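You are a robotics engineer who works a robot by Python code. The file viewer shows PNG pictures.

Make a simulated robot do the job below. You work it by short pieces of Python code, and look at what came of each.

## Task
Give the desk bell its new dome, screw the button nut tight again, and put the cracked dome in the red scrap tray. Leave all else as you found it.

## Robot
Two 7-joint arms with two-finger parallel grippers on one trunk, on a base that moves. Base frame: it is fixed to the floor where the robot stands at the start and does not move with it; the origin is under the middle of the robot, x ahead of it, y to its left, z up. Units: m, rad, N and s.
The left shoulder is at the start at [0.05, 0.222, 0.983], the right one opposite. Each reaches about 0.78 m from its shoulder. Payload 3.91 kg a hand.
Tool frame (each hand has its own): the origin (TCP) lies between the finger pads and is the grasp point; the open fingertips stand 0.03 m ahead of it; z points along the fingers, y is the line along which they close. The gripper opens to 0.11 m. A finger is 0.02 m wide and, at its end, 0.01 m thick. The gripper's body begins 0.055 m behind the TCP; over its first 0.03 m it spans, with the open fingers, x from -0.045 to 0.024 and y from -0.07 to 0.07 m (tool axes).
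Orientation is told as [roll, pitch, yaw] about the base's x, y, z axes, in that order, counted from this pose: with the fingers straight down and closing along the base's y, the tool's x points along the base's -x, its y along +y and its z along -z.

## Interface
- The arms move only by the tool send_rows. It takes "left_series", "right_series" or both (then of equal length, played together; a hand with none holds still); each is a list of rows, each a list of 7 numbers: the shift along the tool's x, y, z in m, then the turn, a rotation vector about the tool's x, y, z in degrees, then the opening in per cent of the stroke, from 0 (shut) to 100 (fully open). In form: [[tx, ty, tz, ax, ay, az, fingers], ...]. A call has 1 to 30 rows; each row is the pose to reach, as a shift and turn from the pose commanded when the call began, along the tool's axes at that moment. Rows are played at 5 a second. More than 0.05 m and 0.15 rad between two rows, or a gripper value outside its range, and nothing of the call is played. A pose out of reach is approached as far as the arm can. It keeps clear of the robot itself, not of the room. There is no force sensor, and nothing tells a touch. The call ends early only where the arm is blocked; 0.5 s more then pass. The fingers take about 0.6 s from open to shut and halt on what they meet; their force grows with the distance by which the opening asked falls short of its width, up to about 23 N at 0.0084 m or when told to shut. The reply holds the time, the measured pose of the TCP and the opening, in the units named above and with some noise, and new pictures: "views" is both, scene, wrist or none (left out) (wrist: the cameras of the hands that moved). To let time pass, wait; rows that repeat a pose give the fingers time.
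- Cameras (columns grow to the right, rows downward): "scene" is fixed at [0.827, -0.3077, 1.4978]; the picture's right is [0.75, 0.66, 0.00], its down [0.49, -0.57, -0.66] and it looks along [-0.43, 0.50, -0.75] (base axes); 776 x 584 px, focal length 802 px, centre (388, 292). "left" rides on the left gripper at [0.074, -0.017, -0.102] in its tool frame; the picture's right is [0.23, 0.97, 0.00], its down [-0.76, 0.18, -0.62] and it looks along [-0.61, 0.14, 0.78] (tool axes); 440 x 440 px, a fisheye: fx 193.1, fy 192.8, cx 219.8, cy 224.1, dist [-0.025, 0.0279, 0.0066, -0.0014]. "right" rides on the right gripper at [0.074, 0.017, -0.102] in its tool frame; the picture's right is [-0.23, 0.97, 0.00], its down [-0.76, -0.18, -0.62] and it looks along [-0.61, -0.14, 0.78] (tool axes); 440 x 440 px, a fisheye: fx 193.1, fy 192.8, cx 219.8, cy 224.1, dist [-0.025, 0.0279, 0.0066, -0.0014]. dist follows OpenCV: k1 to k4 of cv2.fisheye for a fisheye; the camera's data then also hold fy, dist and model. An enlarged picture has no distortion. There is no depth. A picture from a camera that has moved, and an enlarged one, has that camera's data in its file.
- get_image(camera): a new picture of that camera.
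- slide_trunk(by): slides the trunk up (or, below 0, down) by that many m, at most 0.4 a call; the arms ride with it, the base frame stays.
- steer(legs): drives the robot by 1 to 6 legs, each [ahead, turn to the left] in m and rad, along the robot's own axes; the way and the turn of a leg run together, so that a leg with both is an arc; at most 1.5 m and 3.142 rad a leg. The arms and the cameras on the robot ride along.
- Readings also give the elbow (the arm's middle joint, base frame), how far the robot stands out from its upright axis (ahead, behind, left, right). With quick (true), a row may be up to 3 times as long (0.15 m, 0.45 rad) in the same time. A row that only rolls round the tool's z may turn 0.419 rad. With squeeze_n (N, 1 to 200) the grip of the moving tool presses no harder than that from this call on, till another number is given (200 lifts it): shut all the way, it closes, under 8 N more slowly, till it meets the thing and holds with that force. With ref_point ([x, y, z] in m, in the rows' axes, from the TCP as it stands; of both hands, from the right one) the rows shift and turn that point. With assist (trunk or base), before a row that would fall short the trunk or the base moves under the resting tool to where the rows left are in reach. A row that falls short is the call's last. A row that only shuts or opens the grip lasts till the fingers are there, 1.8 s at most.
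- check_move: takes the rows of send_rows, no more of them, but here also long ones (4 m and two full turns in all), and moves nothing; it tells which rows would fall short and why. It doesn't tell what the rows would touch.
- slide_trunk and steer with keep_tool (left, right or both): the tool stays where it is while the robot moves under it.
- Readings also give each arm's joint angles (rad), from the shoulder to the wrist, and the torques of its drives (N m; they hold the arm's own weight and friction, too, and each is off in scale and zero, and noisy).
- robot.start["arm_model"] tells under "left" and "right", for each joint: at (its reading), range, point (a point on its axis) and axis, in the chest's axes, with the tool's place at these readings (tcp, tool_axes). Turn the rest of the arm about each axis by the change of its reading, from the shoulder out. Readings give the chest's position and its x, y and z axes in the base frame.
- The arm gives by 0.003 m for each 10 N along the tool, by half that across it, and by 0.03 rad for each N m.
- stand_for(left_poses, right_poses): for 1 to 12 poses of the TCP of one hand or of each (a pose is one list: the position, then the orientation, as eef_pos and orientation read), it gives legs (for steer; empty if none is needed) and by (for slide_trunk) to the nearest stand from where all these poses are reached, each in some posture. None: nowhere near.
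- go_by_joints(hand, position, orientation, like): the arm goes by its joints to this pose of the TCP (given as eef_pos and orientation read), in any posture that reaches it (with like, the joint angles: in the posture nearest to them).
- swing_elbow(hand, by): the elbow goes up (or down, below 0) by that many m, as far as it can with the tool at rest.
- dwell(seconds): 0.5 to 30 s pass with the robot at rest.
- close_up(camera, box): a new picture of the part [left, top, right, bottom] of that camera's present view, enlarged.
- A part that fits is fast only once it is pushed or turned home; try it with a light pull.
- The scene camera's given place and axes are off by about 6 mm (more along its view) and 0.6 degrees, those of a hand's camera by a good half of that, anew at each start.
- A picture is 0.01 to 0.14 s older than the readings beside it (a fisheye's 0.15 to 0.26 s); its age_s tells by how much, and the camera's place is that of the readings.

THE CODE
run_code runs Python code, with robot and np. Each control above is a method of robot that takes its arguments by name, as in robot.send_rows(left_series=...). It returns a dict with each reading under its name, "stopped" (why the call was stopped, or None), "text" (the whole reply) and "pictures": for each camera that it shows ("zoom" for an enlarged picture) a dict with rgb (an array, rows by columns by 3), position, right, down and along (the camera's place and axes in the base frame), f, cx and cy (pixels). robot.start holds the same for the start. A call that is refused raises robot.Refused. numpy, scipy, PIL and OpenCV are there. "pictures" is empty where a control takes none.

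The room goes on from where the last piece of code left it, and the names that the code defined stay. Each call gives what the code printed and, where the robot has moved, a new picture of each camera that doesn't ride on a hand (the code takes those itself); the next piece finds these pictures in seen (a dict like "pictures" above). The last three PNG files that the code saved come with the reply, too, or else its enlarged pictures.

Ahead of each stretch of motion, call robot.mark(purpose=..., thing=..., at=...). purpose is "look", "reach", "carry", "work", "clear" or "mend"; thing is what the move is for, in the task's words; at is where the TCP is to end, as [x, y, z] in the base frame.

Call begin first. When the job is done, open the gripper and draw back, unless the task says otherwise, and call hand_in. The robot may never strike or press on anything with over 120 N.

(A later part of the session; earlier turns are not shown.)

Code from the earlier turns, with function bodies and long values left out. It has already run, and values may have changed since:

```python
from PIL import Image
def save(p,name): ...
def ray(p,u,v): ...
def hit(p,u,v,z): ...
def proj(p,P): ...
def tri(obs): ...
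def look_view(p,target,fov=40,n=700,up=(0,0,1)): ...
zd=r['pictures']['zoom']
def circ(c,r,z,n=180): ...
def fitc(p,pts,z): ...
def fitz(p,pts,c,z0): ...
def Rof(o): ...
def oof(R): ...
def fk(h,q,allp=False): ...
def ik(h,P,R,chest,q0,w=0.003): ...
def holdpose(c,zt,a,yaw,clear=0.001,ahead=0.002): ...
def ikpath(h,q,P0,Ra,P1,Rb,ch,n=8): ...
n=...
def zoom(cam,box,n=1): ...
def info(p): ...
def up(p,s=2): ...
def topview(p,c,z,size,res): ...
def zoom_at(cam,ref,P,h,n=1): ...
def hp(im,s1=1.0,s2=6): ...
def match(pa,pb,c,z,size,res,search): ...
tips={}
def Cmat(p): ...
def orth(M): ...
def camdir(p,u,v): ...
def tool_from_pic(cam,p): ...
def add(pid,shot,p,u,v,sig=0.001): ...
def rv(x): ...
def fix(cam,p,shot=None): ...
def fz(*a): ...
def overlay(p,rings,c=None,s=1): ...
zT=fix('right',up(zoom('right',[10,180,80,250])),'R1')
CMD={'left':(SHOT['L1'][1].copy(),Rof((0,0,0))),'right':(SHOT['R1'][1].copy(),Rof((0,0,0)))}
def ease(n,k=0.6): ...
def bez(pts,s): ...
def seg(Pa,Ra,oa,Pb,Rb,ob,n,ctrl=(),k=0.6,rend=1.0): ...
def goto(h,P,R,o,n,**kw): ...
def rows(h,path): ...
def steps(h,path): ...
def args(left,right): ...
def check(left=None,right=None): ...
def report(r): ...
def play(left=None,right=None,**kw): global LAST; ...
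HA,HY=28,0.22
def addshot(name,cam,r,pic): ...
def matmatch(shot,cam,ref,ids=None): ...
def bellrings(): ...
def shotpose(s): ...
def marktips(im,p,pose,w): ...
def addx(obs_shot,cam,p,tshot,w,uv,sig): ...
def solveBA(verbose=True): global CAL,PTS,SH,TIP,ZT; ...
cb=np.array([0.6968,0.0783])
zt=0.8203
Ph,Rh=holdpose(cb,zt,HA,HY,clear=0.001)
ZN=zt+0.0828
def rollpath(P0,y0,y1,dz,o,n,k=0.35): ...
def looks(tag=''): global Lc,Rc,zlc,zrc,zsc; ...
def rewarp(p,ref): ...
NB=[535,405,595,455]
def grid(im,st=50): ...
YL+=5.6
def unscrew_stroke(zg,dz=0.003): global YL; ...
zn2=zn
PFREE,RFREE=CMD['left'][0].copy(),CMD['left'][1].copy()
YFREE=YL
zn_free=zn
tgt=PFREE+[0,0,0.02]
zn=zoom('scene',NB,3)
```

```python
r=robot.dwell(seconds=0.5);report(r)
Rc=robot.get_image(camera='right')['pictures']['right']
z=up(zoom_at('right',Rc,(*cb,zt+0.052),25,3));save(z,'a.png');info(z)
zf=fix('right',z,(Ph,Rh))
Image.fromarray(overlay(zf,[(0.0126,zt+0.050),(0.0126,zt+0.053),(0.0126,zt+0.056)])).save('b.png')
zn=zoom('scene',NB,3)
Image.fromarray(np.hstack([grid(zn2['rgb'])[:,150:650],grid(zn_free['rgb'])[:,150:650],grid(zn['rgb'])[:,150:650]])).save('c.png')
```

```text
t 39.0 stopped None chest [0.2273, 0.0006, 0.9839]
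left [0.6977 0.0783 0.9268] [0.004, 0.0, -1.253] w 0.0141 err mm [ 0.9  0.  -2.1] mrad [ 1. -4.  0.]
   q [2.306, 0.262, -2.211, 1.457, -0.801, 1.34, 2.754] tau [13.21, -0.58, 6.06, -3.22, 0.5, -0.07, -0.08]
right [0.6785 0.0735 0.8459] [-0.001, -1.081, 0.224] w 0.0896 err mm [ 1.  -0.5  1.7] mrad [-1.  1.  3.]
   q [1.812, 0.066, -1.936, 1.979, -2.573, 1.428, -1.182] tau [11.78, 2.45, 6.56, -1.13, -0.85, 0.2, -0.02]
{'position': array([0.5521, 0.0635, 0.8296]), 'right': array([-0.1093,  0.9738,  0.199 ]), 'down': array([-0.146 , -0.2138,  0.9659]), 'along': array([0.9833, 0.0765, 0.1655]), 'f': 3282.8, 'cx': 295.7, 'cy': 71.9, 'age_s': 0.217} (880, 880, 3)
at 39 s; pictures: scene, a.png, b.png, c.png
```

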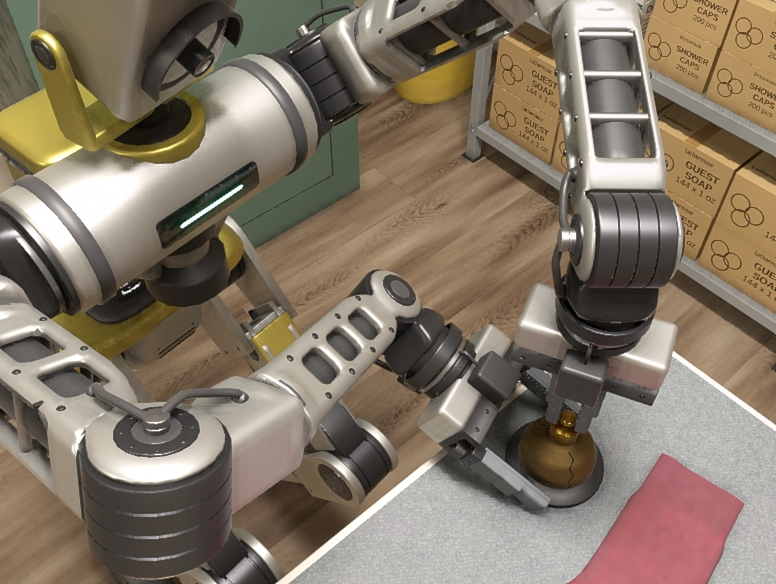

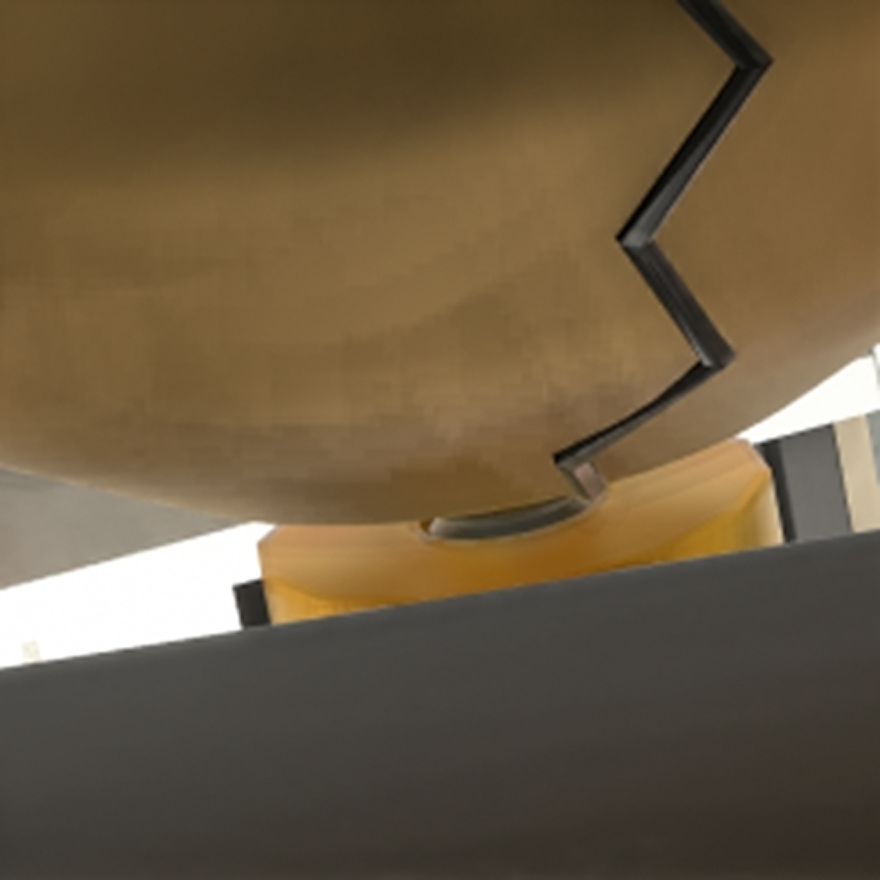

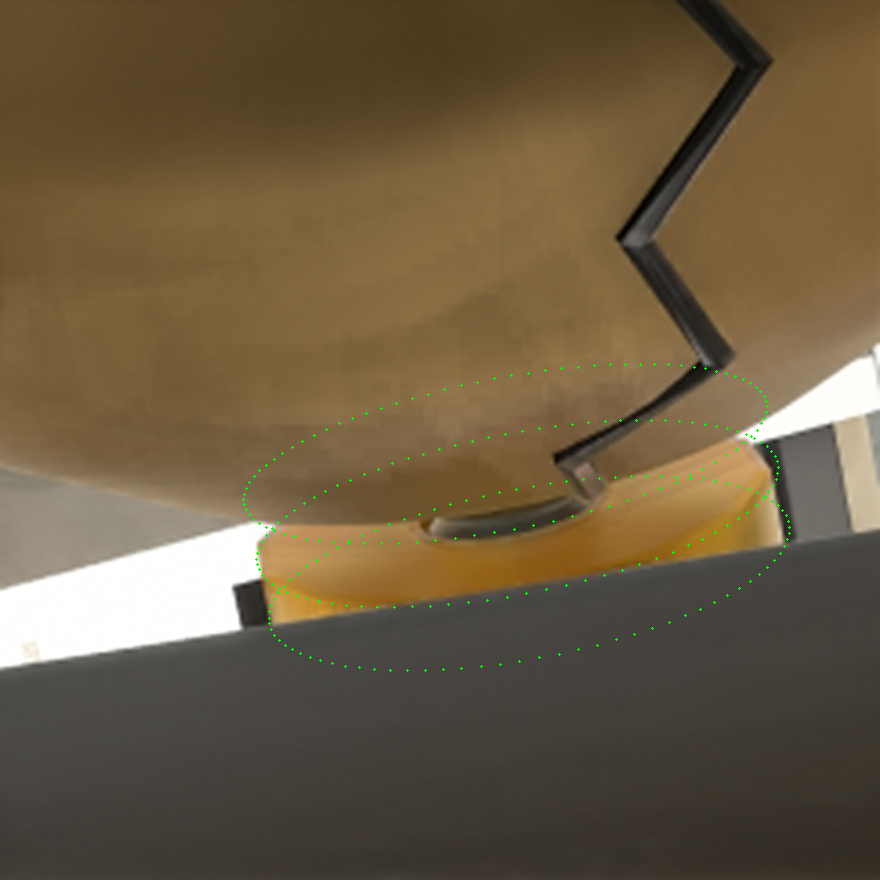

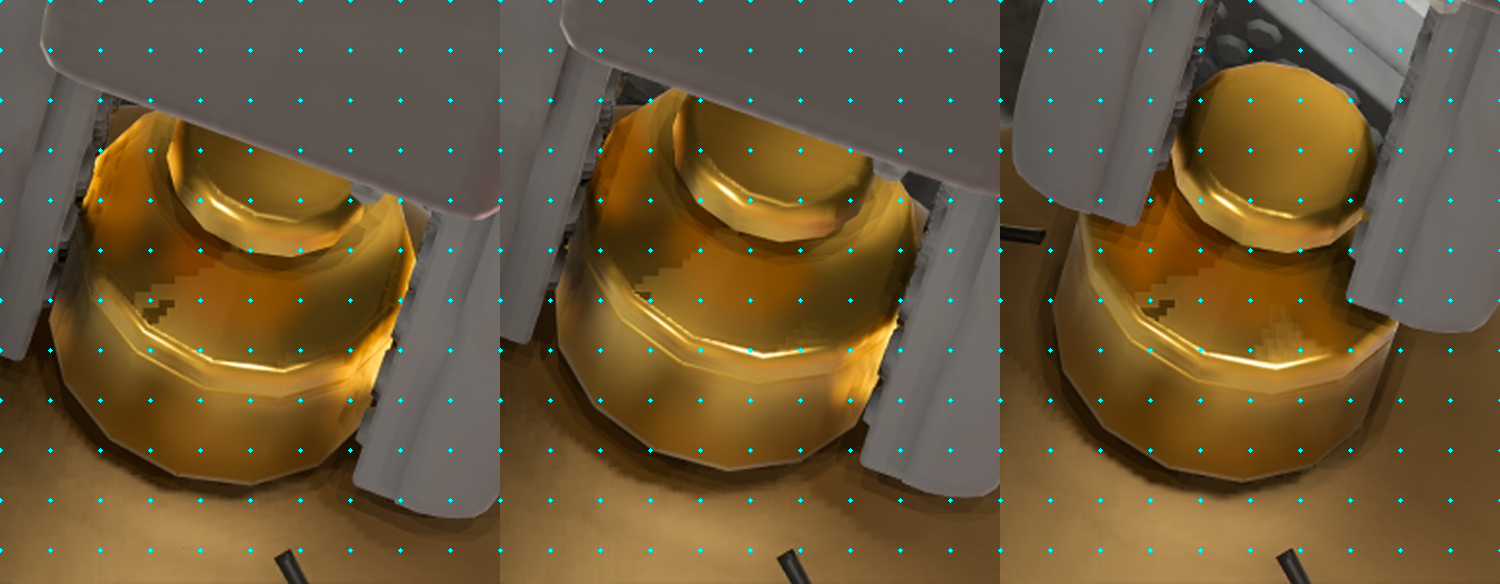

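```python
Pc,Rc_=CMD['left'];Pg=np.array([*cb,ZN+0.003])
robot.mark(purpose='mend',thing='button nut',at=[float(x) for x in Pg])
YB=YFREE-3.3
back=rollpath(Pc,YL,YB,Pg[2]-Pc[2],33,11,k=0.4)
pl=[(Pc,Rc_,33)]+back+[(back[-1][0],back[-1][1],10)]
print(steps('left',pl))
r=play(pl,None,views='none');YL=YB
assert not r['stopped'] and 0.022<r['left_gripper_width']<0.026
n=14;ss=ease(n,0.3)
pl=[(Pg+[0,0,0.003*s+0.011*s**3],Rof((0,0,YB+3.3*s)),10) for s in ss]
print(steps('left',pl))
r=play(pl,None,views='none');YL=YFREE
looks()
zn=zoom('scene',NB,3);save(zn,'c.png')
```

```text
(np.float64(0.0024838467317805923), 0.35950413223140476)
Traceback (most recent call last):
  File "code33", line 8, in <module>
    r=play(pl,None,views='none');YL=YB
  File "code16", line 49, in play
    r=robot.send_rows(**args(left,right),views='none',**kw) if kw.pop('noviews',False) else robot.send_rows(**args(left,right),**kw)
                                                                                            ~~~~~~~~~~~~~~~^^^^^^^^^^^^^^^^^^^^^^^^^
Refused: row 4 steps farther than a row can; nothing moved
at 39 s; pictures: scene
```

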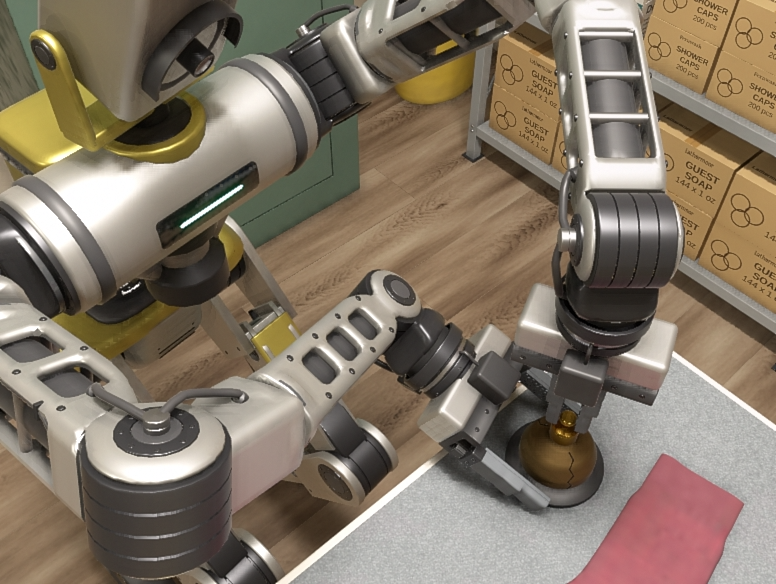

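```python
back=rollpath(Pc,YL,YB,Pg[2]-Pc[2],33,14,k=0.3)
pl=[(Pc,Rc_,33)]+back+[(back[-1][0],back[-1][1],10)]
print(steps('left',pl))
robot.mark(purpose='mend',thing='button nut',at=[float(x) for x in Pg])
r=play(pl,None,views='none');YL=YB
assert not r['stopped'] and 0.022<r['left_gripper_width']<0.026
n=14;ss=ease(n,0.3)
pl=[(Pg+[0,0,0.003*s+0.010*s**2.5],Rof((0,0,YB+3.3*s)),10) for s in ss]
print(steps('left',pl))
robot.mark(purpose='work',thing='button nut',at=[float(x) for x in pl[-1][0]])
r=play(pl,None,views='none');YL=YFREE
looks()
zn=zoom('scene',NB,3);save(zn,'c.png')
```

```text
(np.float64(0.0018678717201167094), 0.2703498542274052)
t 43.2 stopped None chest [0.2266, -0.001, 0.9833]
left [0.6976 0.0789 0.9051] [-0.001, 0.0, 1.731] w 0.0235 err mm [ 0.8  0.6 -1. ] mrad [ 0. -1.  1.]
   q [1.967, 0.398, -1.763, 1.489, -1.206, 1.571, -0.354] tau [13.81, -0.83, 6.89, -1.35, 0.29, -0.03, 0.0]
right [0.6786 0.0735 0.8459] [-0.001, -1.078, 0.223] w 0.0896 err mm [ 1.1 -0.5  1.7] mrad [-1.  4.  2.]
   q [1.813, 0.066, -1.934, 1.979, -2.569, 1.426, -1.183] tau [11.59, 2.43, 5.99, -0.95, -1.04, 0.2, 0.0]
(np.float64(0.0015522523595890014), 0.2703498542274052)
t 46.5 stopped None chest [0.2265, -0.0009, 0.9836]
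left [0.6952 0.0779 0.9169] [0.002, 0.002, -1.255] w 0.0237 err mm [-1.6 -0.4 -2.2] mrad [ 3. -1. -2.]
   q [2.285, 0.271, -2.203, 1.473, -0.827, 1.326, 2.768] tau [13.75, 0.75, 5.91, -4.35, 0.07, -0.03, -0.12]
right [0.6786 0.0737 0.8459] [-0.001, -1.078, 0.225] w 0.0896 err mm [ 1.1 -0.3  1.7] mrad [-1.  4.  4.]
   q [1.813, 0.068, -1.936, 1.979, -2.573, 1.424, -1.183] tau [11.61, 2.65, 5.81, -1.18, -0.74, 0.48, 0.02]
from pics [0.6953 0.0785 0.917 ] [0.6787 0.0744 0.8461]
at 46 s; pictures: scene, a.png, b.png, c.png
```

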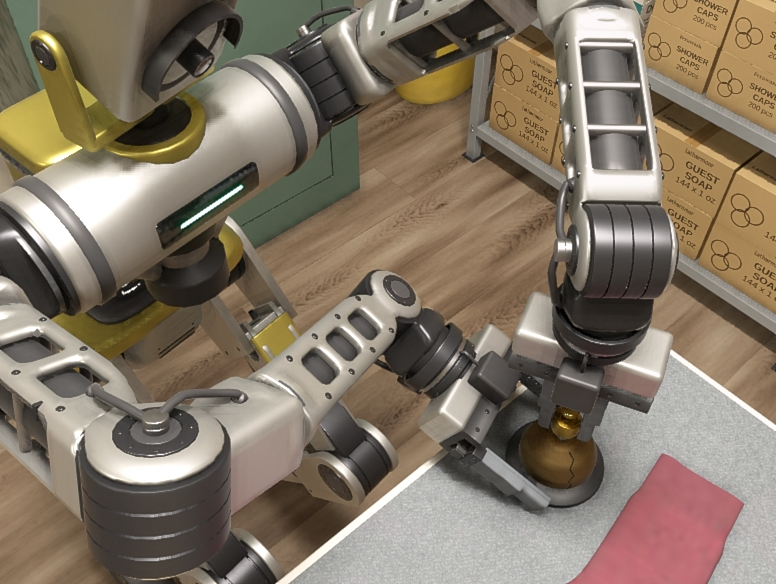

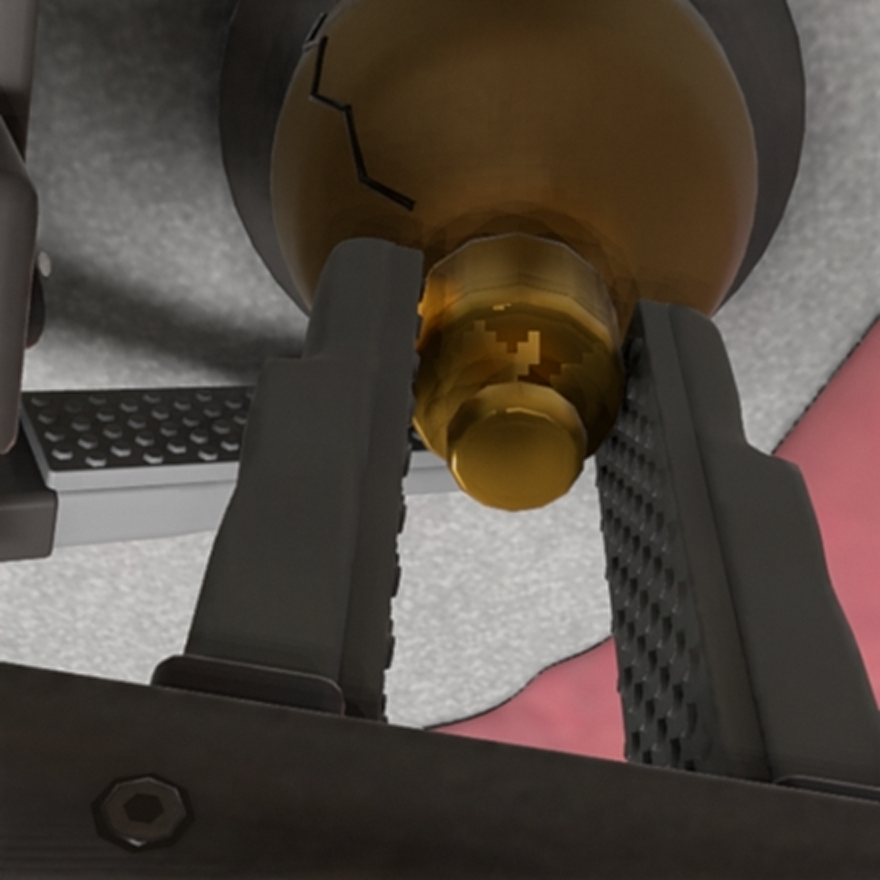

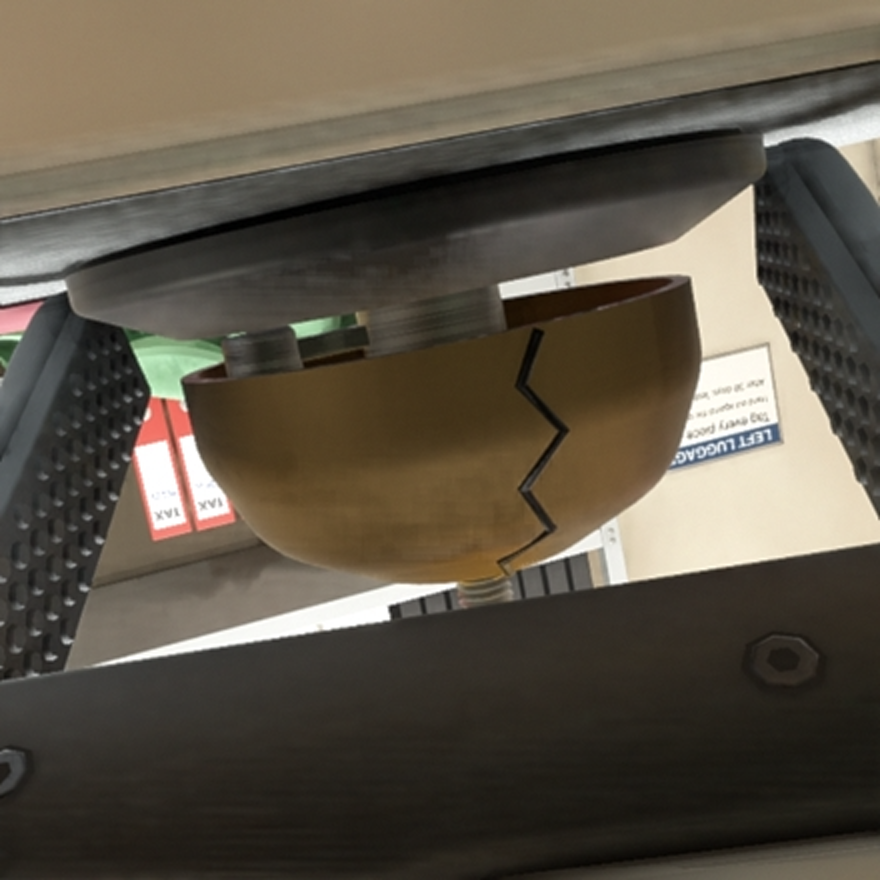

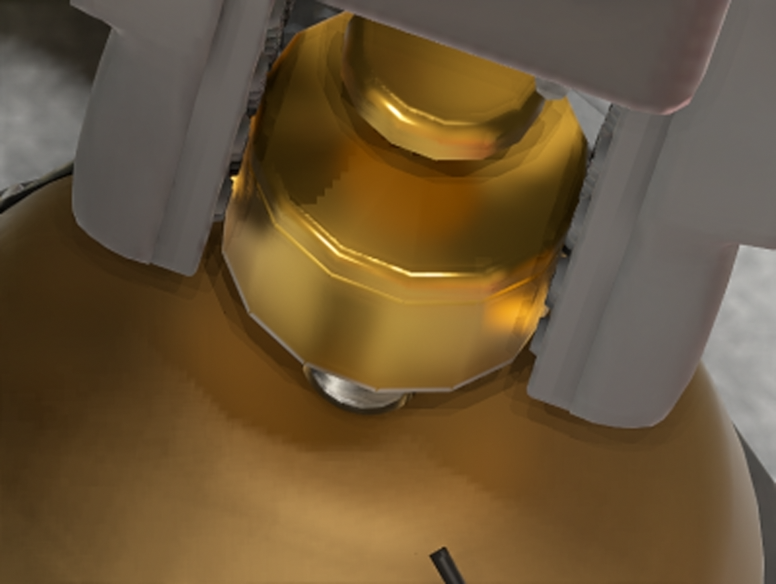

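```python
zl_up=zlc
tgt=CMD['left'][0]+[0,0,0.022]
robot.mark(purpose='carry',thing='button nut',at=[float(x) for x in tgt])
r=play(goto('left',tgt,RFREE,10,3),None,views='none');r_up=r
looks()
zn=zoom('scene',[530,385,610,455],3);save(zn,'c.png')
```

```text
t 47.4 stopped None chest [0.2265, -0.001, 0.9836]
left [0.6975 0.0791 0.9401] [0.002, 0.002, -1.255] w 0.0237 err mm [ 0.7  0.8 -1. ] mrad [ 3. -1. -2.]
   q [2.311, 0.269, -2.183, 1.438, -0.806, 1.381, 2.751] tau [13.3, 0.09, 5.64, -4.19, 0.06, -0.06, -0.1]
right [0.6786 0.0737 0.8459] [-0.002, -1.08, 0.226] w 0.0896 err mm [ 1.1 -0.3  1.7] mrad [-1.  2.  4.]
   q [1.812, 0.068, -1.936, 1.979, -2.573, 1.424, -1.183] tau [12.31, 2.04, 5.86, -0.66, -0.69, 0.49, 0.0]
from pics [0.6962 0.0787 0.9385] [0.6787 0.0744 0.8461]
at 47 s; pictures: scene, a.png, b.png, c.png
```

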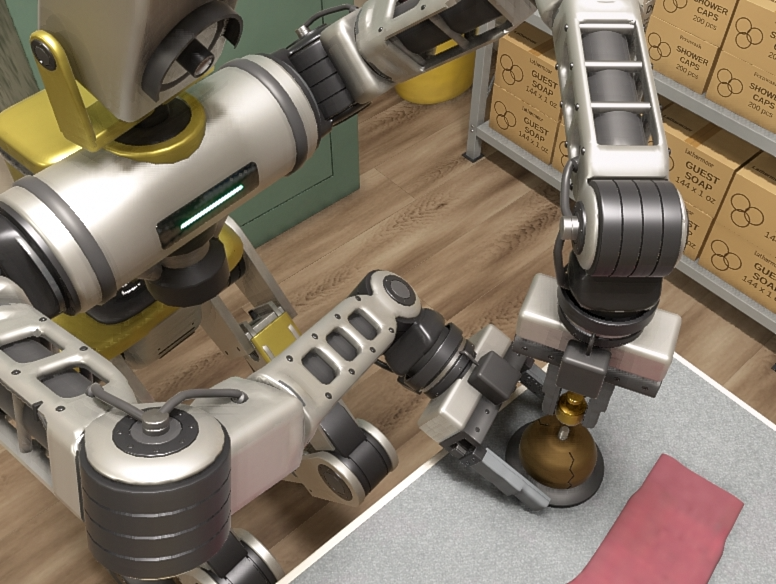

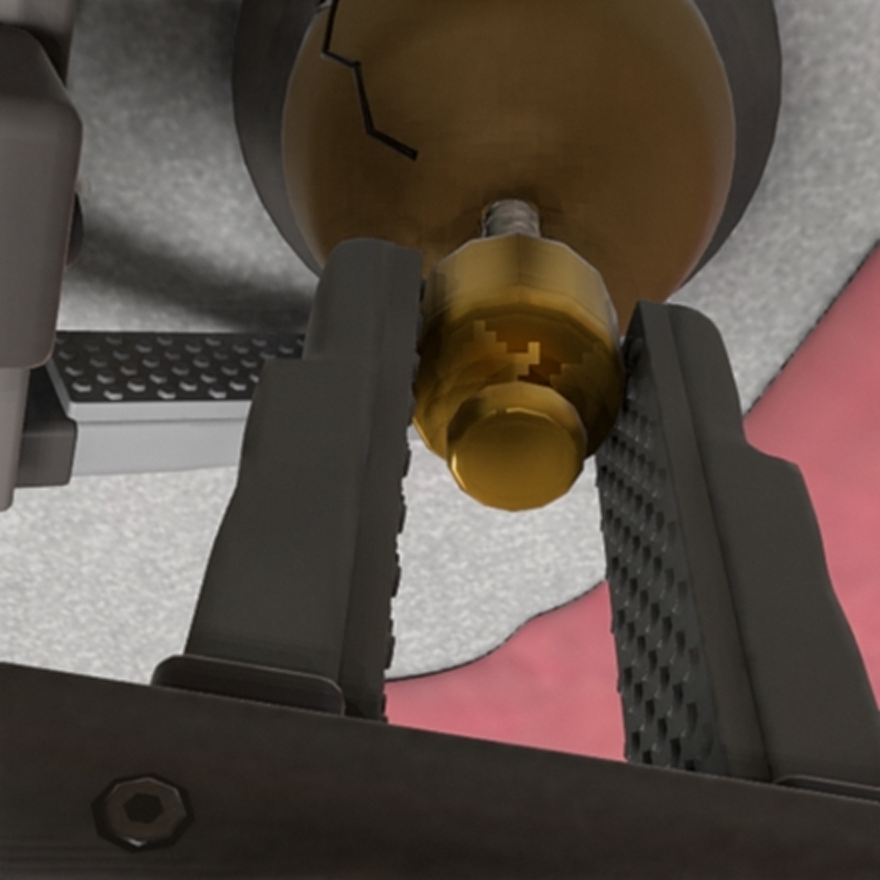

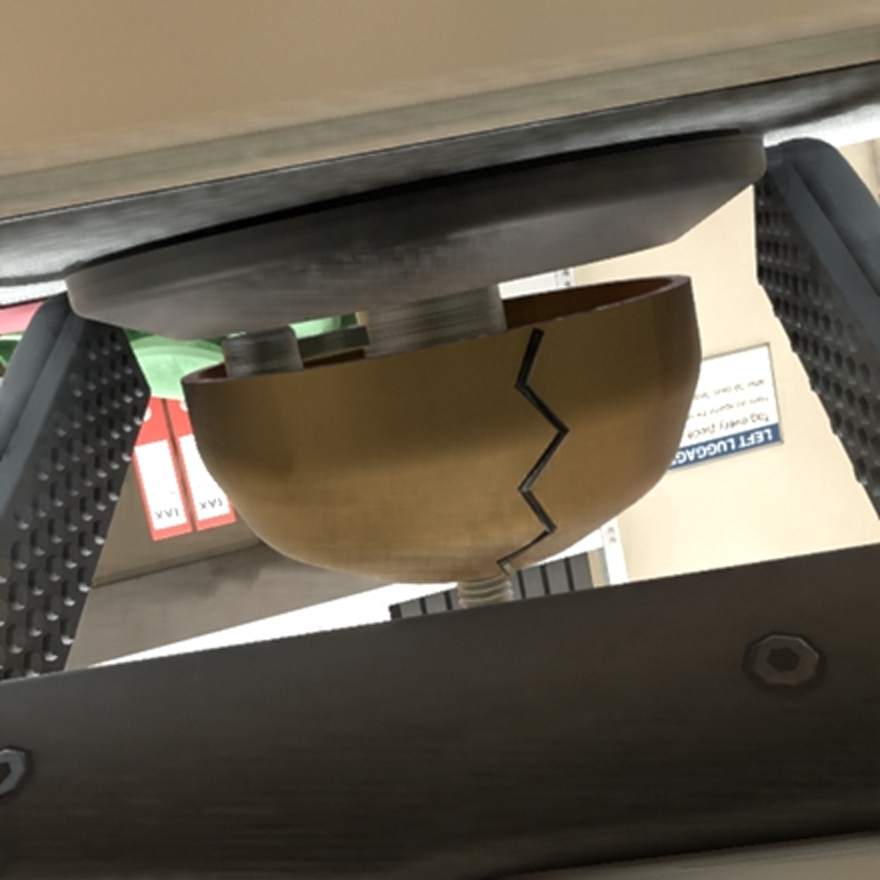

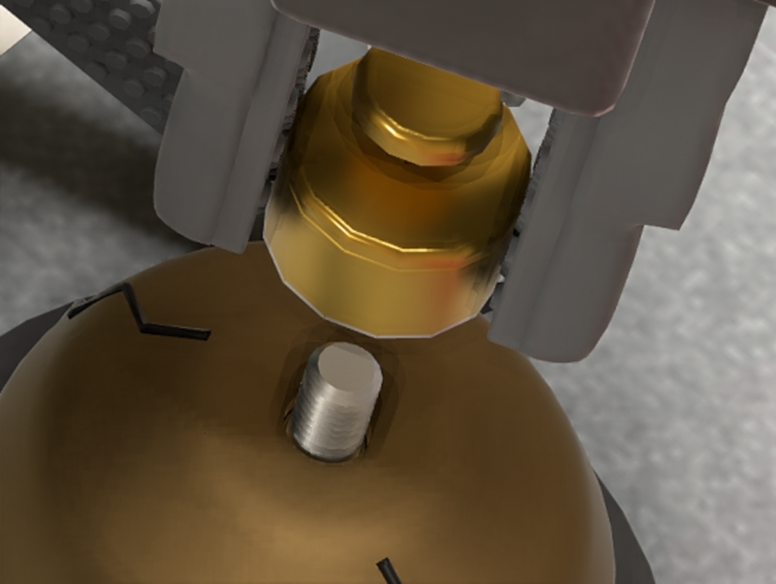

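```python
zn_up=zn;zl_up=zlc
f_=fix('scene',zn)
for h in (0.060,0.061,0.062): print(h,hit(f_,348,368,zt+h))
print('stud top r',fitc(f_,[(318,366),(326,348),(347,343),(369,352),(378,373),(367,390),(344,393),(324,383)],zt+0.061))
from scipy.spatial import cKDTree
def boxpts(x0,x1,y0,y1,z0,z1,d=0.006):
    g=[np.linspace(a,b,max(2,int((b-a)/d)+1)) for a,b in((x0,x1),(y0,y1),(z0,z1))]
    G=np.stack(np.meshgrid(*g,indexing='ij'),-1).reshape(-1,3)
    m=(np.isclose(G[:,0],x0)|np.isclose(G[:,0],x1)|np.isclose(G[:,1],y0)|np.isclose(G[:,1],y1)|np.isclose(G[:,2],z0)|np.isclose(G[:,2],z1));return G[m]
def handpts(h,P,R,w):
    s=-1 if h=='left' else 1
    pts=[boxpts(-0.024,0.024,-0.055,0.055,-0.105,-0.055),boxpts(-0.046,-0.024,-0.018,0.018,-0.1,-0.055),boxpts(-0.042,0.042,-0.042,0.042,-0.23,-0.105),
         boxpts(0.06,0.1,s*0.017-0.018,s*0.017+0.018,-0.135,-0.088)]
    for sg in(1,-1):
        a,b=sorted([sg*w/2,sg*(w/2+0.011)]);pts.append(boxpts(-0.01,0.01,a,b,0.005,0.03,0.004))
        a,b=sorted([sg*w/2,sg*(w/2+0.017)]);pts.append(boxpts(-0.012,0.012,a,b,-0.065,0.005))
    return P+np.vstack(pts)@R.T
def clearance(pl,pr,wl=None,wr=None):
    out=[]
    for a,b in zip(pl,pr):
        A=handpts('left',a[0],a[1],wl or a[2]*0.0011);Bp=handpts('right',b[0],b[1],wr or b[2]*0.0011)
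        out.append(cKDTree(A).query(Bp)[0].min())
    return np.round(out,3)
def pivot(tip0,a0,tip1,a1,yaw0,yaw1,o0,o1,n,bulge=0.004,k=0.6):
    out=[]
    for s in ease(n,k):
        R=Rof((0,-np.radians(90-(a0+(a1-a0)*s)),yaw0+(yaw1-yaw0)*s));tip=tip0+(tip1-tip0)*s+np.array([0,0,bulge*4*s*(1-s)])
        out.append((tip-R@np.array([0,0,0.03]),R,o0+(o1-o0)*max(0,(s-0.6)/0.4)))
    return out
tipH=Ph+Rh@np.array([0,0,0.03]);tipD=np.array([*cb,zt+0.0185]);YD=0.22
PARK=np.array([0.675,0.27,0.965])
pl=goto('left',PARK,RFREE,10,7,ctrl=[CMD['left'][0]+[0,0.06,0.025]]);pl+=[pl[-1]]*5
pr=[(Ph,Rh,100)]*2+pivot(tipH,HA,tipD,90,HY,YD,100,78,10)
print(clearance(pl,pr,0.024));check(pl,pr)
```

```text
0.06 [0.697  0.0788 0.8803]
0.061 [0.6972 0.0782 0.8813]
0.062 [0.6974 0.0776 0.8823]
stud top r (array([0.6972, 0.0781, 0.0032]), np.float64(0.0001272274747453686))
[0.026 0.032 0.044 0.056 0.072 0.095 0.113 0.107 0.101 0.099 0.1   0.101]
left 12 rows, steps [0.038 0.   ]
right 12 rows, steps [0.005 0.139]
every row is in reach
at 47 s; pictures: scene
```

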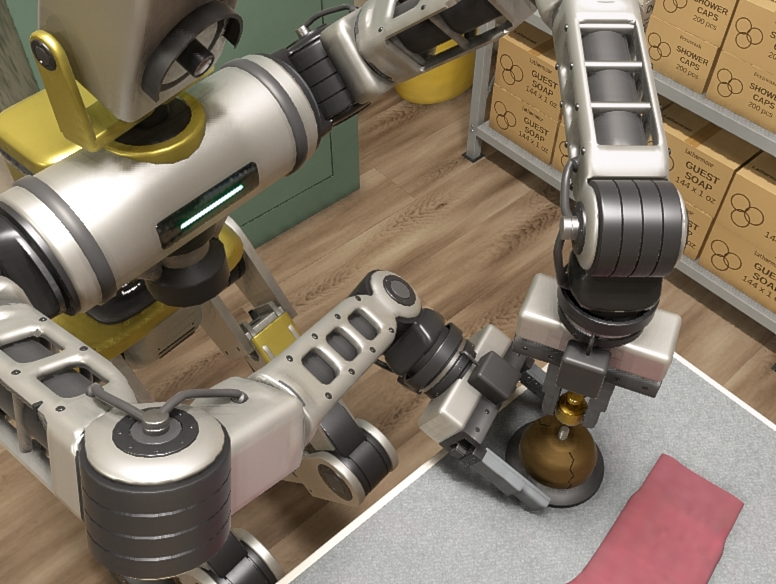

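```python
robot.mark(purpose='reach',thing='cracked dome',at=[float(x) for x in pr[-1][0]])
r=play(pl,pr,views='none');r4=r
R4=robot.get_image(camera='right')['pictures']['right'];print(tool_from_pic('right',R4)[0])
RB=[128,95,288,255]
zr4=up(zoom('right',RB,2))
def domerings(z0=None): 
    z0=zt+0.0165 if z0 is None else z0
    return [(0.035,z0),(0.035,z0+0.009),(0.0048,z0+0.0335)]
Image.fromarray(overlay(fix('right',zr4,CMD['right']),[(0.046,zt+0.005),(0.0032,zt+0.061)]+domerings())).save('a.png');save(R4,'b.png')
zs4=zoom('scene',[470,380,640,520]);save(zs4,'c.png')
```

```text
t 50.3 stopped None chest [0.2265, -0.001, 0.9834]
left [0.6743 0.27   0.9639] [0.002, 0.002, -1.255] w 0.0237 err mm [-0.7  0.  -1.1] mrad [ 3. -1. -2.]
   q [2.419, 0.799, -2.211, 1.611, -1.023, 1.587, 2.513] tau [11.11, -4.07, 6.62, -3.02, -0.01, -0.16, -0.07]
right [0.6987 0.0776 0.8704] [0.003, 0.005, 0.225] w 0.0861 err mm [ 1.9 -0.7  1.6] mrad [2. 6. 5.]
   q [1.77, -0.082, -1.602, 1.075, -1.368, 1.623, -2.206] tau [14.34, 1.98, 5.66, -0.76, 0.04, 0.02, -0.14]
[0.6977 0.0793 0.8697]
at 50 s; pictures: scene, a.png, b.png, c.png
```

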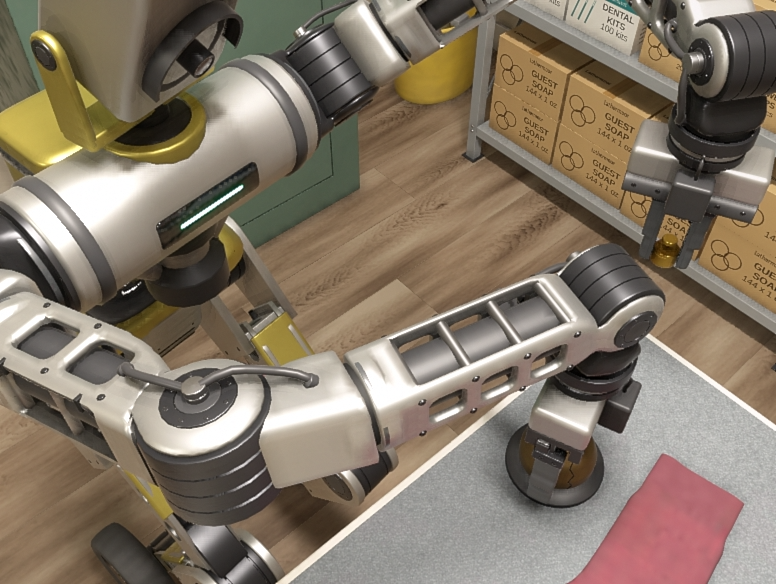

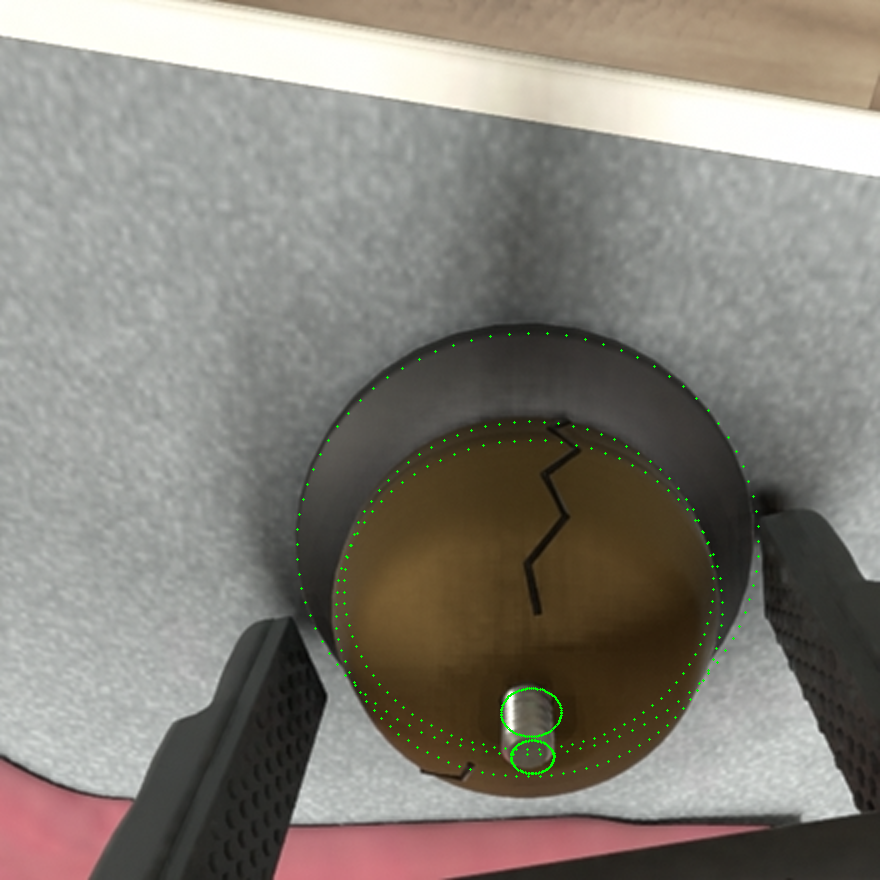

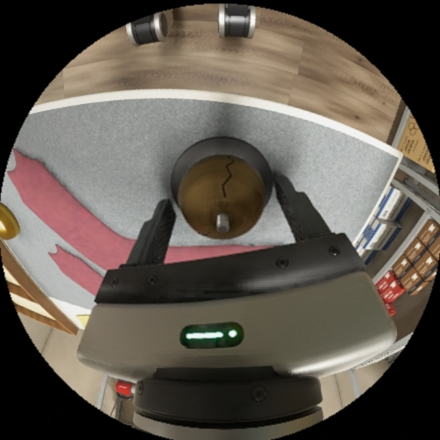

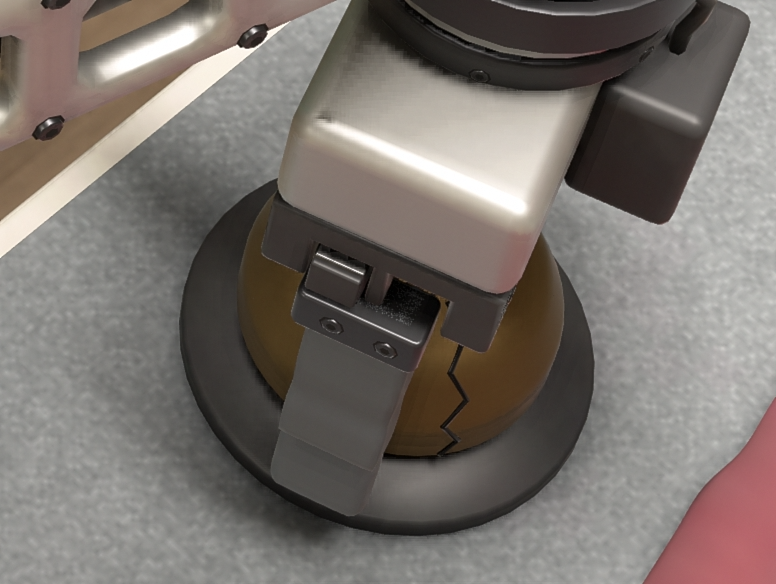

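```python
PD,RD=CMD['right'][0].copy(),CMD['right'][1].copy()
robot.mark(purpose='reach',thing='cracked dome',at=[float(x) for x in PD])
r=play(None,[(PD,RD,0)],views='none',squeeze_n=12);r5=r
R5=robot.get_image(camera='right')['pictures']['right'];zr5=up(zoom('right',RB,2));save(zr5,'a.png')
HB=[202,200,242,240]
zh5=up(zoom('right',HB,2))
assert 0.064<r['right_gripper_width']<0.074
tgt=PD+[0,0,0.06]
robot.mark(purpose='carry',thing='cracked dome',at=[float(x) for x in tgt])
r=play(None,goto('right',tgt,RD,0,6,k=0.9),views='none');r6=r
R6=robot.get_image(camera='right')['pictures']['right'];zr6=up(zoom('right',RB,2));save(zr6,'b.png')
zh6=up(zoom('right',HB,2));Image.fromarray(np.hstack([zh5['rgb'],zh6['rgb']])[::2,::2]).save('c.png')
```

```text
t 51.6 stopped None chest [0.2265, -0.001, 0.9834]
left [0.6744 0.2701 0.9639] [0.002, 0.002, -1.255] w 0.0237 err mm [-0.6  0.1 -1.1] mrad [ 3. -1. -2.]
   q [2.419, 0.799, -2.211, 1.611, -1.023, 1.587, 2.513] tau [11.34, -4.45, 6.51, -3.11, 0.01, -0.12, -0.05]
right [0.6987 0.0777 0.8704] [-0.003, 0.0, 0.224] w 0.0693 err mm [ 1.9 -0.6  1.6] mrad [-3. -1.  4.]
   q [1.772, -0.086, -1.606, 1.075, -1.372, 1.625, -2.204] tau [14.11, 1.68, 5.39, -0.94, 0.01, -0.12, -0.06]
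t 53.2 stopped None chest [0.2265, -0.001, 0.9834]
left [0.6744 0.2701 0.9638] [0.002, 0.002, -1.255] w 0.0237 err mm [-0.6  0.1 -1.2] mrad [ 3. -1. -2.]
   q [2.419, 0.799, -2.211, 1.611, -1.023, 1.587, 2.513] tau [11.24, -4.54, 6.59, -2.96, 0.01, -0.11, -0.06]
right [0.6967 0.0777 0.9291] [-0.003, 0.0, 0.224] w 0.0693 err mm [-0.1 -0.6  0.3] mrad [-3. -1.  4.]
   q [1.869, -0.115, -1.543, 0.981, -1.319, 1.731, -2.244] tau [15.06, 2.4, 5.41, -0.86, -0.02, -0.05, -0.01]
at 53 s; pictures: scene, a.png, b.png, c.png
```

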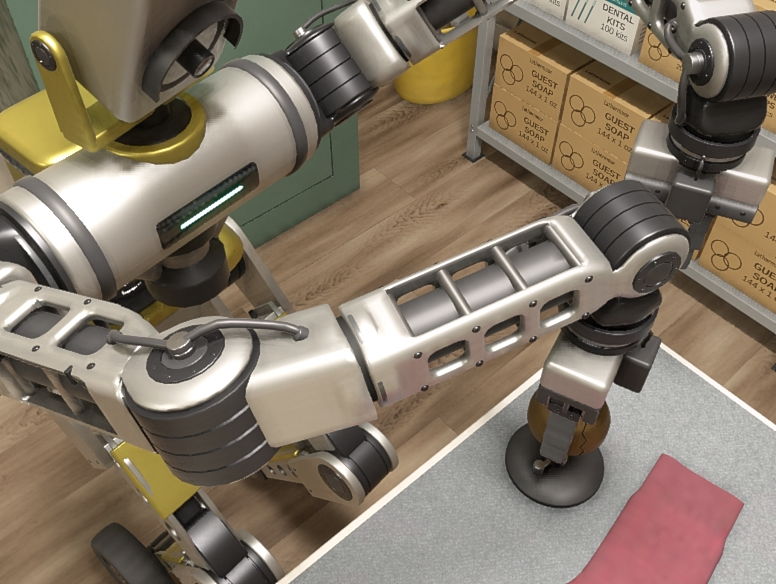

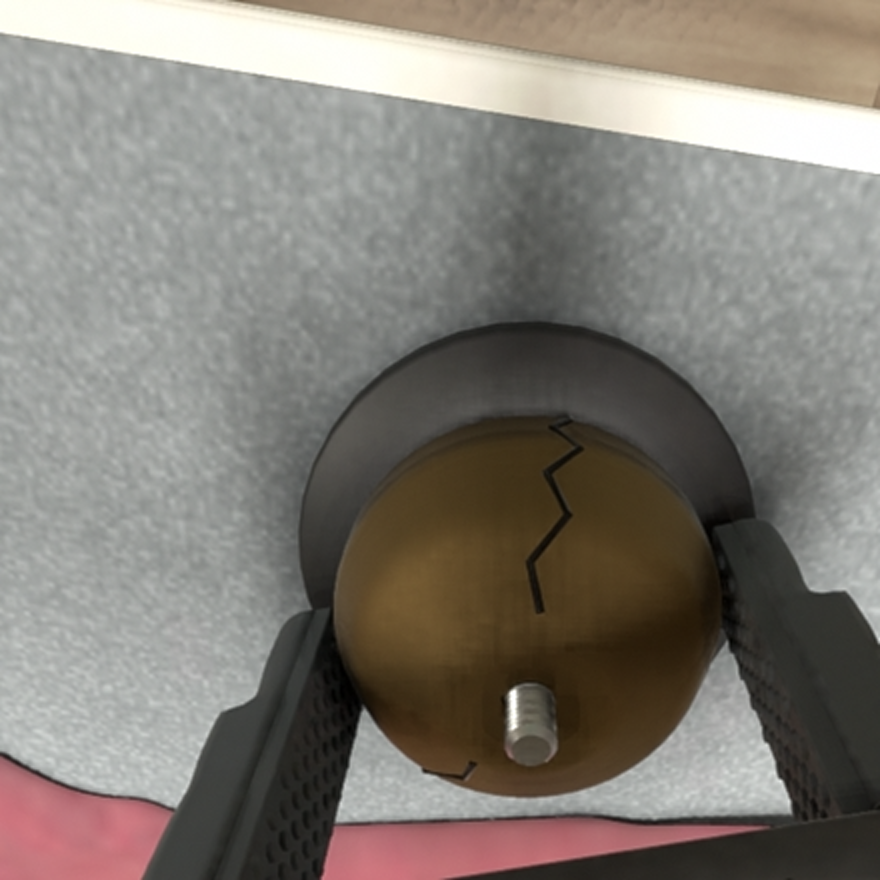

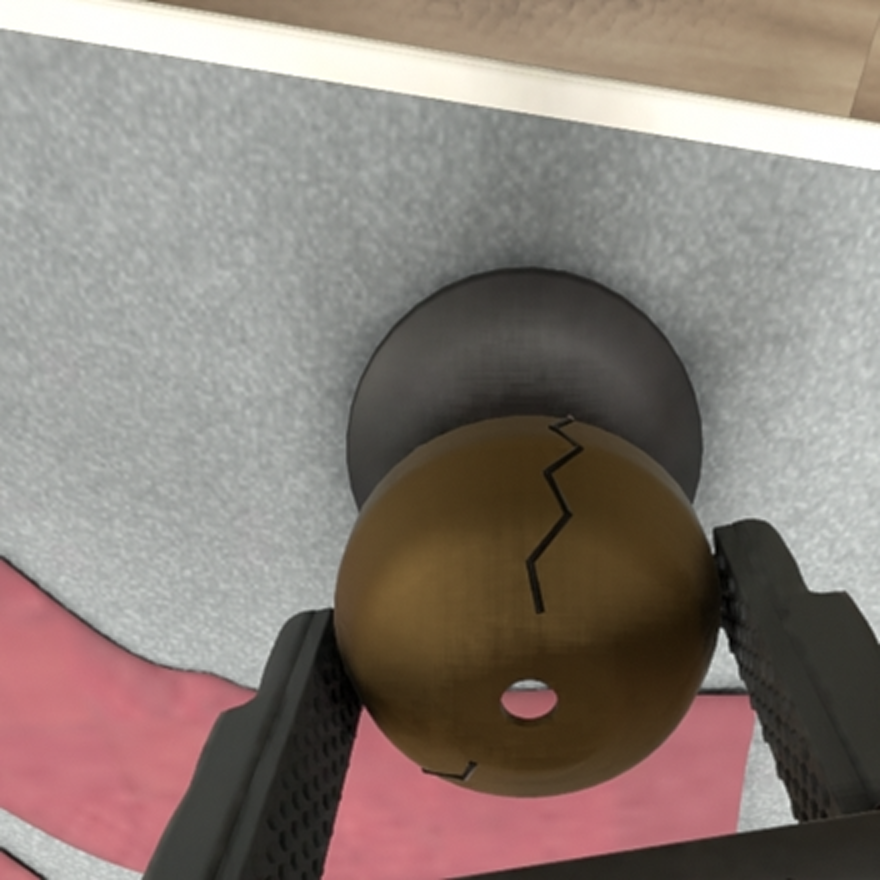

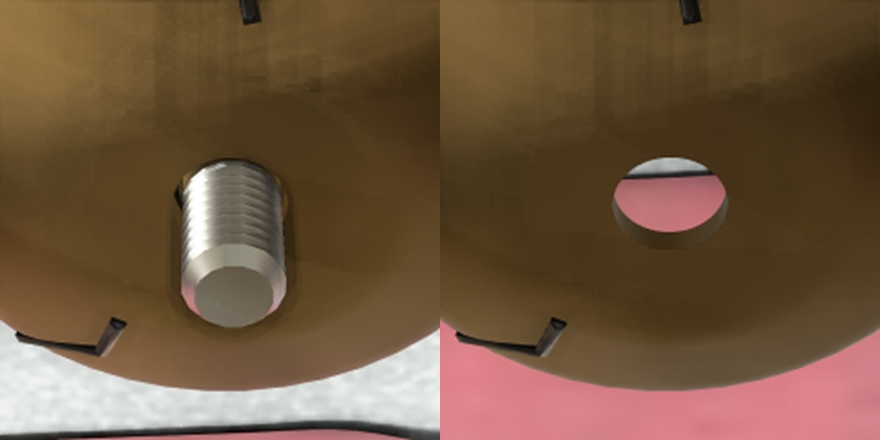

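```python
zTf=fix('right',zT,'R1')
for uv in [(505,292),(755,553)]: print('bottom',hit(zTf,*uv,zt))
for h in (0.02,0.025,0.03):
    print(h,[hit(zTf,*uv,zt+h)[:2] for uv in [(157,355),(432,328),(702,600),(478,614)]])
print('floor corner',hit(zTf,530,570,zt+0.002))
print('wood tray',hit(zTf,480,645,zt),hit(zTf,412,698,zt+0.04),hit(zTf,875,620,zt))
zdf=fix('left',zd);print('hole from L0',hit(zdf,130,243,zt+0.0335))
tf=fix('right',tips['R-'],'R1')
print('new dome rim',fitc(tf,[(165,170),(130,164),(95,165),(60,180),(35,207),(21,240)],zt+0.002))
zN=up(zoom_at('right',R6,(0.726,-0.29,zt+0.015),22));save(zN,'a.png');info(zN);save(R6,'b.png')
```

```text
bottom [ 0.5779 -0.5231  0.8203]
bottom [ 0.7026 -0.5399  0.8203]
0.02 [array([ 0.5664, -0.6392]), array([ 0.5804, -0.5325]), array([ 0.7094, -0.5555]), array([ 0.6938, -0.6603])]
0.025 [array([ 0.5659, -0.6294]), array([ 0.5797, -0.5245]), array([ 0.7065, -0.5472]), array([ 0.6911, -0.6501])]
0.03 [array([ 0.5655, -0.6196]), array([ 0.579 , -0.5166]), array([ 0.7036, -0.5388]), array([ 0.6885, -0.64  ])]
floor corner [ 0.6868 -0.6451  0.8223]
wood tray [ 0.7214 -0.7218  0.8203] [ 0.718  -0.7029  0.8603] [ 0.7509 -0.5195  0.8203]
hole from L0 [ 0.7261 -0.2817  0.8538]
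new dome rim (array([ 0.7339, -0.2847,  0.0413]), np.float64(0.0007408406771592657))
{'position': array([0.6219, 0.08  , 1.0318]), 'right': array([ 0.0043,  1.    , -0.004 ]), 'down': array([ 0.7829, -0.0008,  0.6221]), 'along': array([ 0.6221, -0.0059, -0.7829]), 'f': 410.6, 'cx': 880.5, 'cy': 880.5, 'age_s': 0.22} (880, 880, 3)
at 53 s; pictures: a.png, b.png
```

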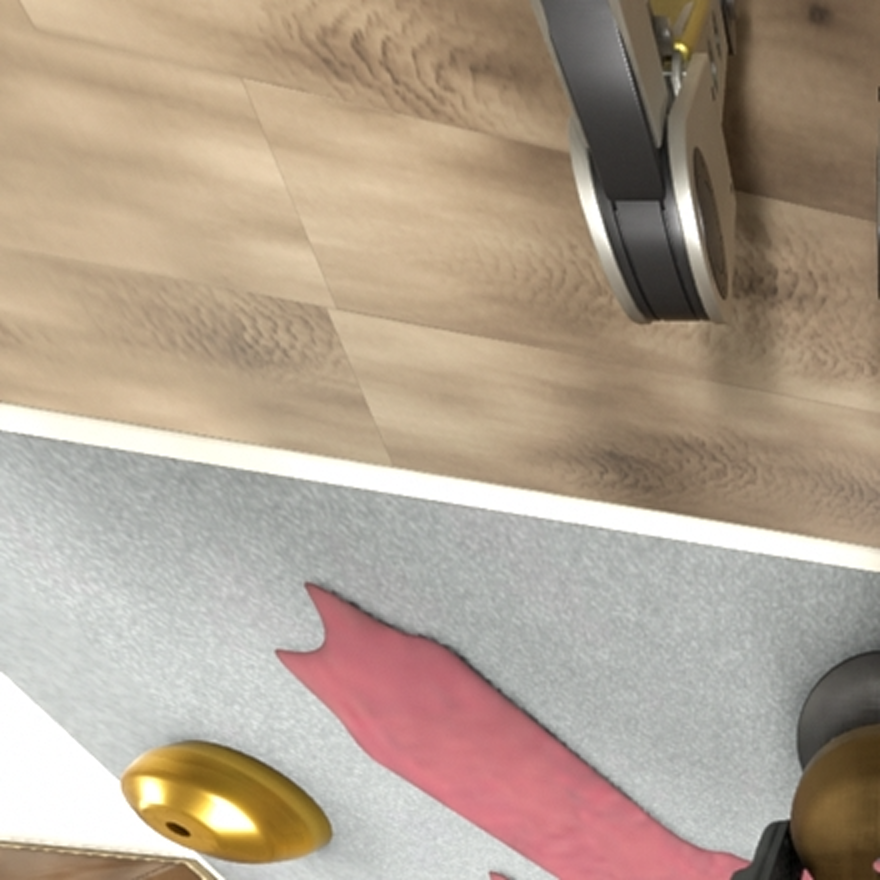

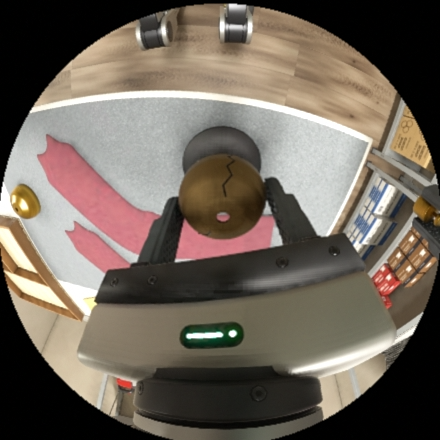

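```python
print('new dome hole',hit(fix('right',zN),178,829,zt+0.0335))
CT=np.array([0.6355,-0.586]);YT=-0.9
tgt=np.array([*CT,0.90])
pr=goto('right',tgt,Rof((0,0,YT)),0,20,ctrl=[np.array([0.69,-0.12,0.955]),np.array([0.645,-0.55,0.965])],k=0.6)
check(None,pr)
assert steps('right',pr)[0]<0.05
robot.mark(purpose='carry',thing='cracked dome',at=[float(x) for x in tgt])
r=play(None,pr,views='none');r7=r
R7=robot.get_image(camera='right')['pictures']['right'];save(R7,'a.png')
zr7=up(zoom('right',[100,70,340,280],2));save(zr7,'b.png');info(zr7)
```

```text
new dome hole [ 0.7278 -0.2867  0.8538]
right 20 rows, steps [0.055 0.073]
every row is in reach
Traceback (most recent call last):
  File "code40", line 7, in <module>
    assert steps('right',pr)[0]<0.05
           ^^^^^^^^^^^^^^^^^^^^^^^^^
AssertionError
at 53 s; pictures: scene
```

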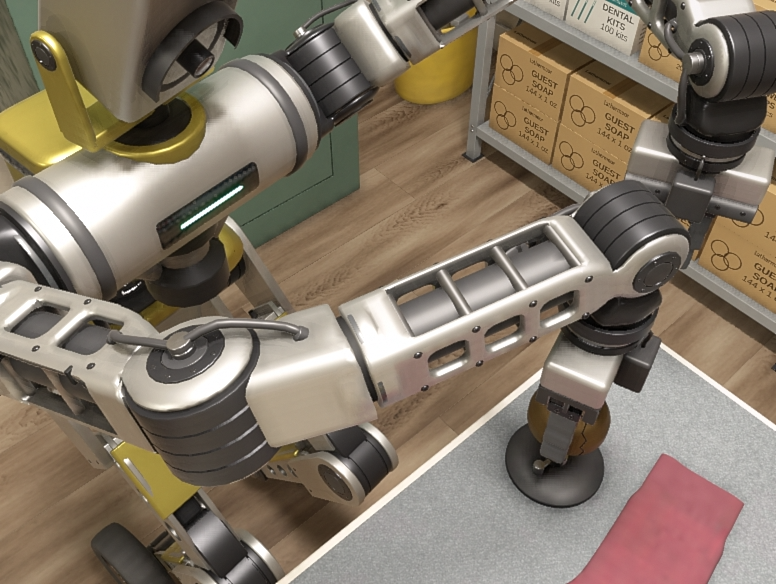

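```python
pr=goto('right',tgt,Rof((0,0,YT)),0,20,ctrl=[np.array([0.69,-0.14,0.955]),np.array([0.645,-0.50,0.965])],k=0.45)
print(steps('right',pr))
assert steps('right',pr)[0]<0.05
robot.mark(purpose='carry',thing='cracked dome',at=[float(x) for x in tgt])
r=play(None,pr,views='none');r7=r
R7=robot.get_image(camera='right')['pictures']['right'];save(R7,'a.png')
zr7=up(zoom('right',[100,70,340,280],2));save(zr7,'b.png');info(zr7)
zs7=zoom('scene',[495,405,615,515],2);save(zs7,'c.png')
```

```text
(np.float64(0.04821802997040829), 0.06847400000000012)
t 57.7 stopped None chest [0.227, 0.0009, 0.983]
left [0.6744 0.2701 0.9638] [0.002, 0.002, -1.255] w 0.0237 err mm [-0.6  0.1 -1.2] mrad [ 3. -1. -2.]
   q [2.419, 0.799, -2.21, 1.609, -1.021, 1.588, 2.513] tau [11.47, -4.75, 6.57, -3.01, 0.01, -0.1, -0.07]
right [ 0.6374 -0.586   0.9007] [-0.001, -0.004, -0.901] w 0.0693 err mm [1.9 0.  0.7] mrad [-4. -2. -1.]
   q [1.895, 1.304, -1.614, 1.086, -1.627, 1.847, -2.47] tau [9.6, -3.83, 5.48, 0.56, -0.05, 0.01, -0.04]
{'position': array([ 0.6028, -0.5176,  1.0023]), 'right': array([0.9041, 0.4275, 0.001 ]), 'down': array([ 0.3328, -0.7052,  0.626 ]), 'along': array([ 0.2683, -0.5657, -0.7798]), 'f': 456.2, 'cx': 439.3, 'cy': 643.7, 'age_s': 0.201} (880, 880, 3)
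at 58 s; pictures: scene, a.png, b.png, c.png
```

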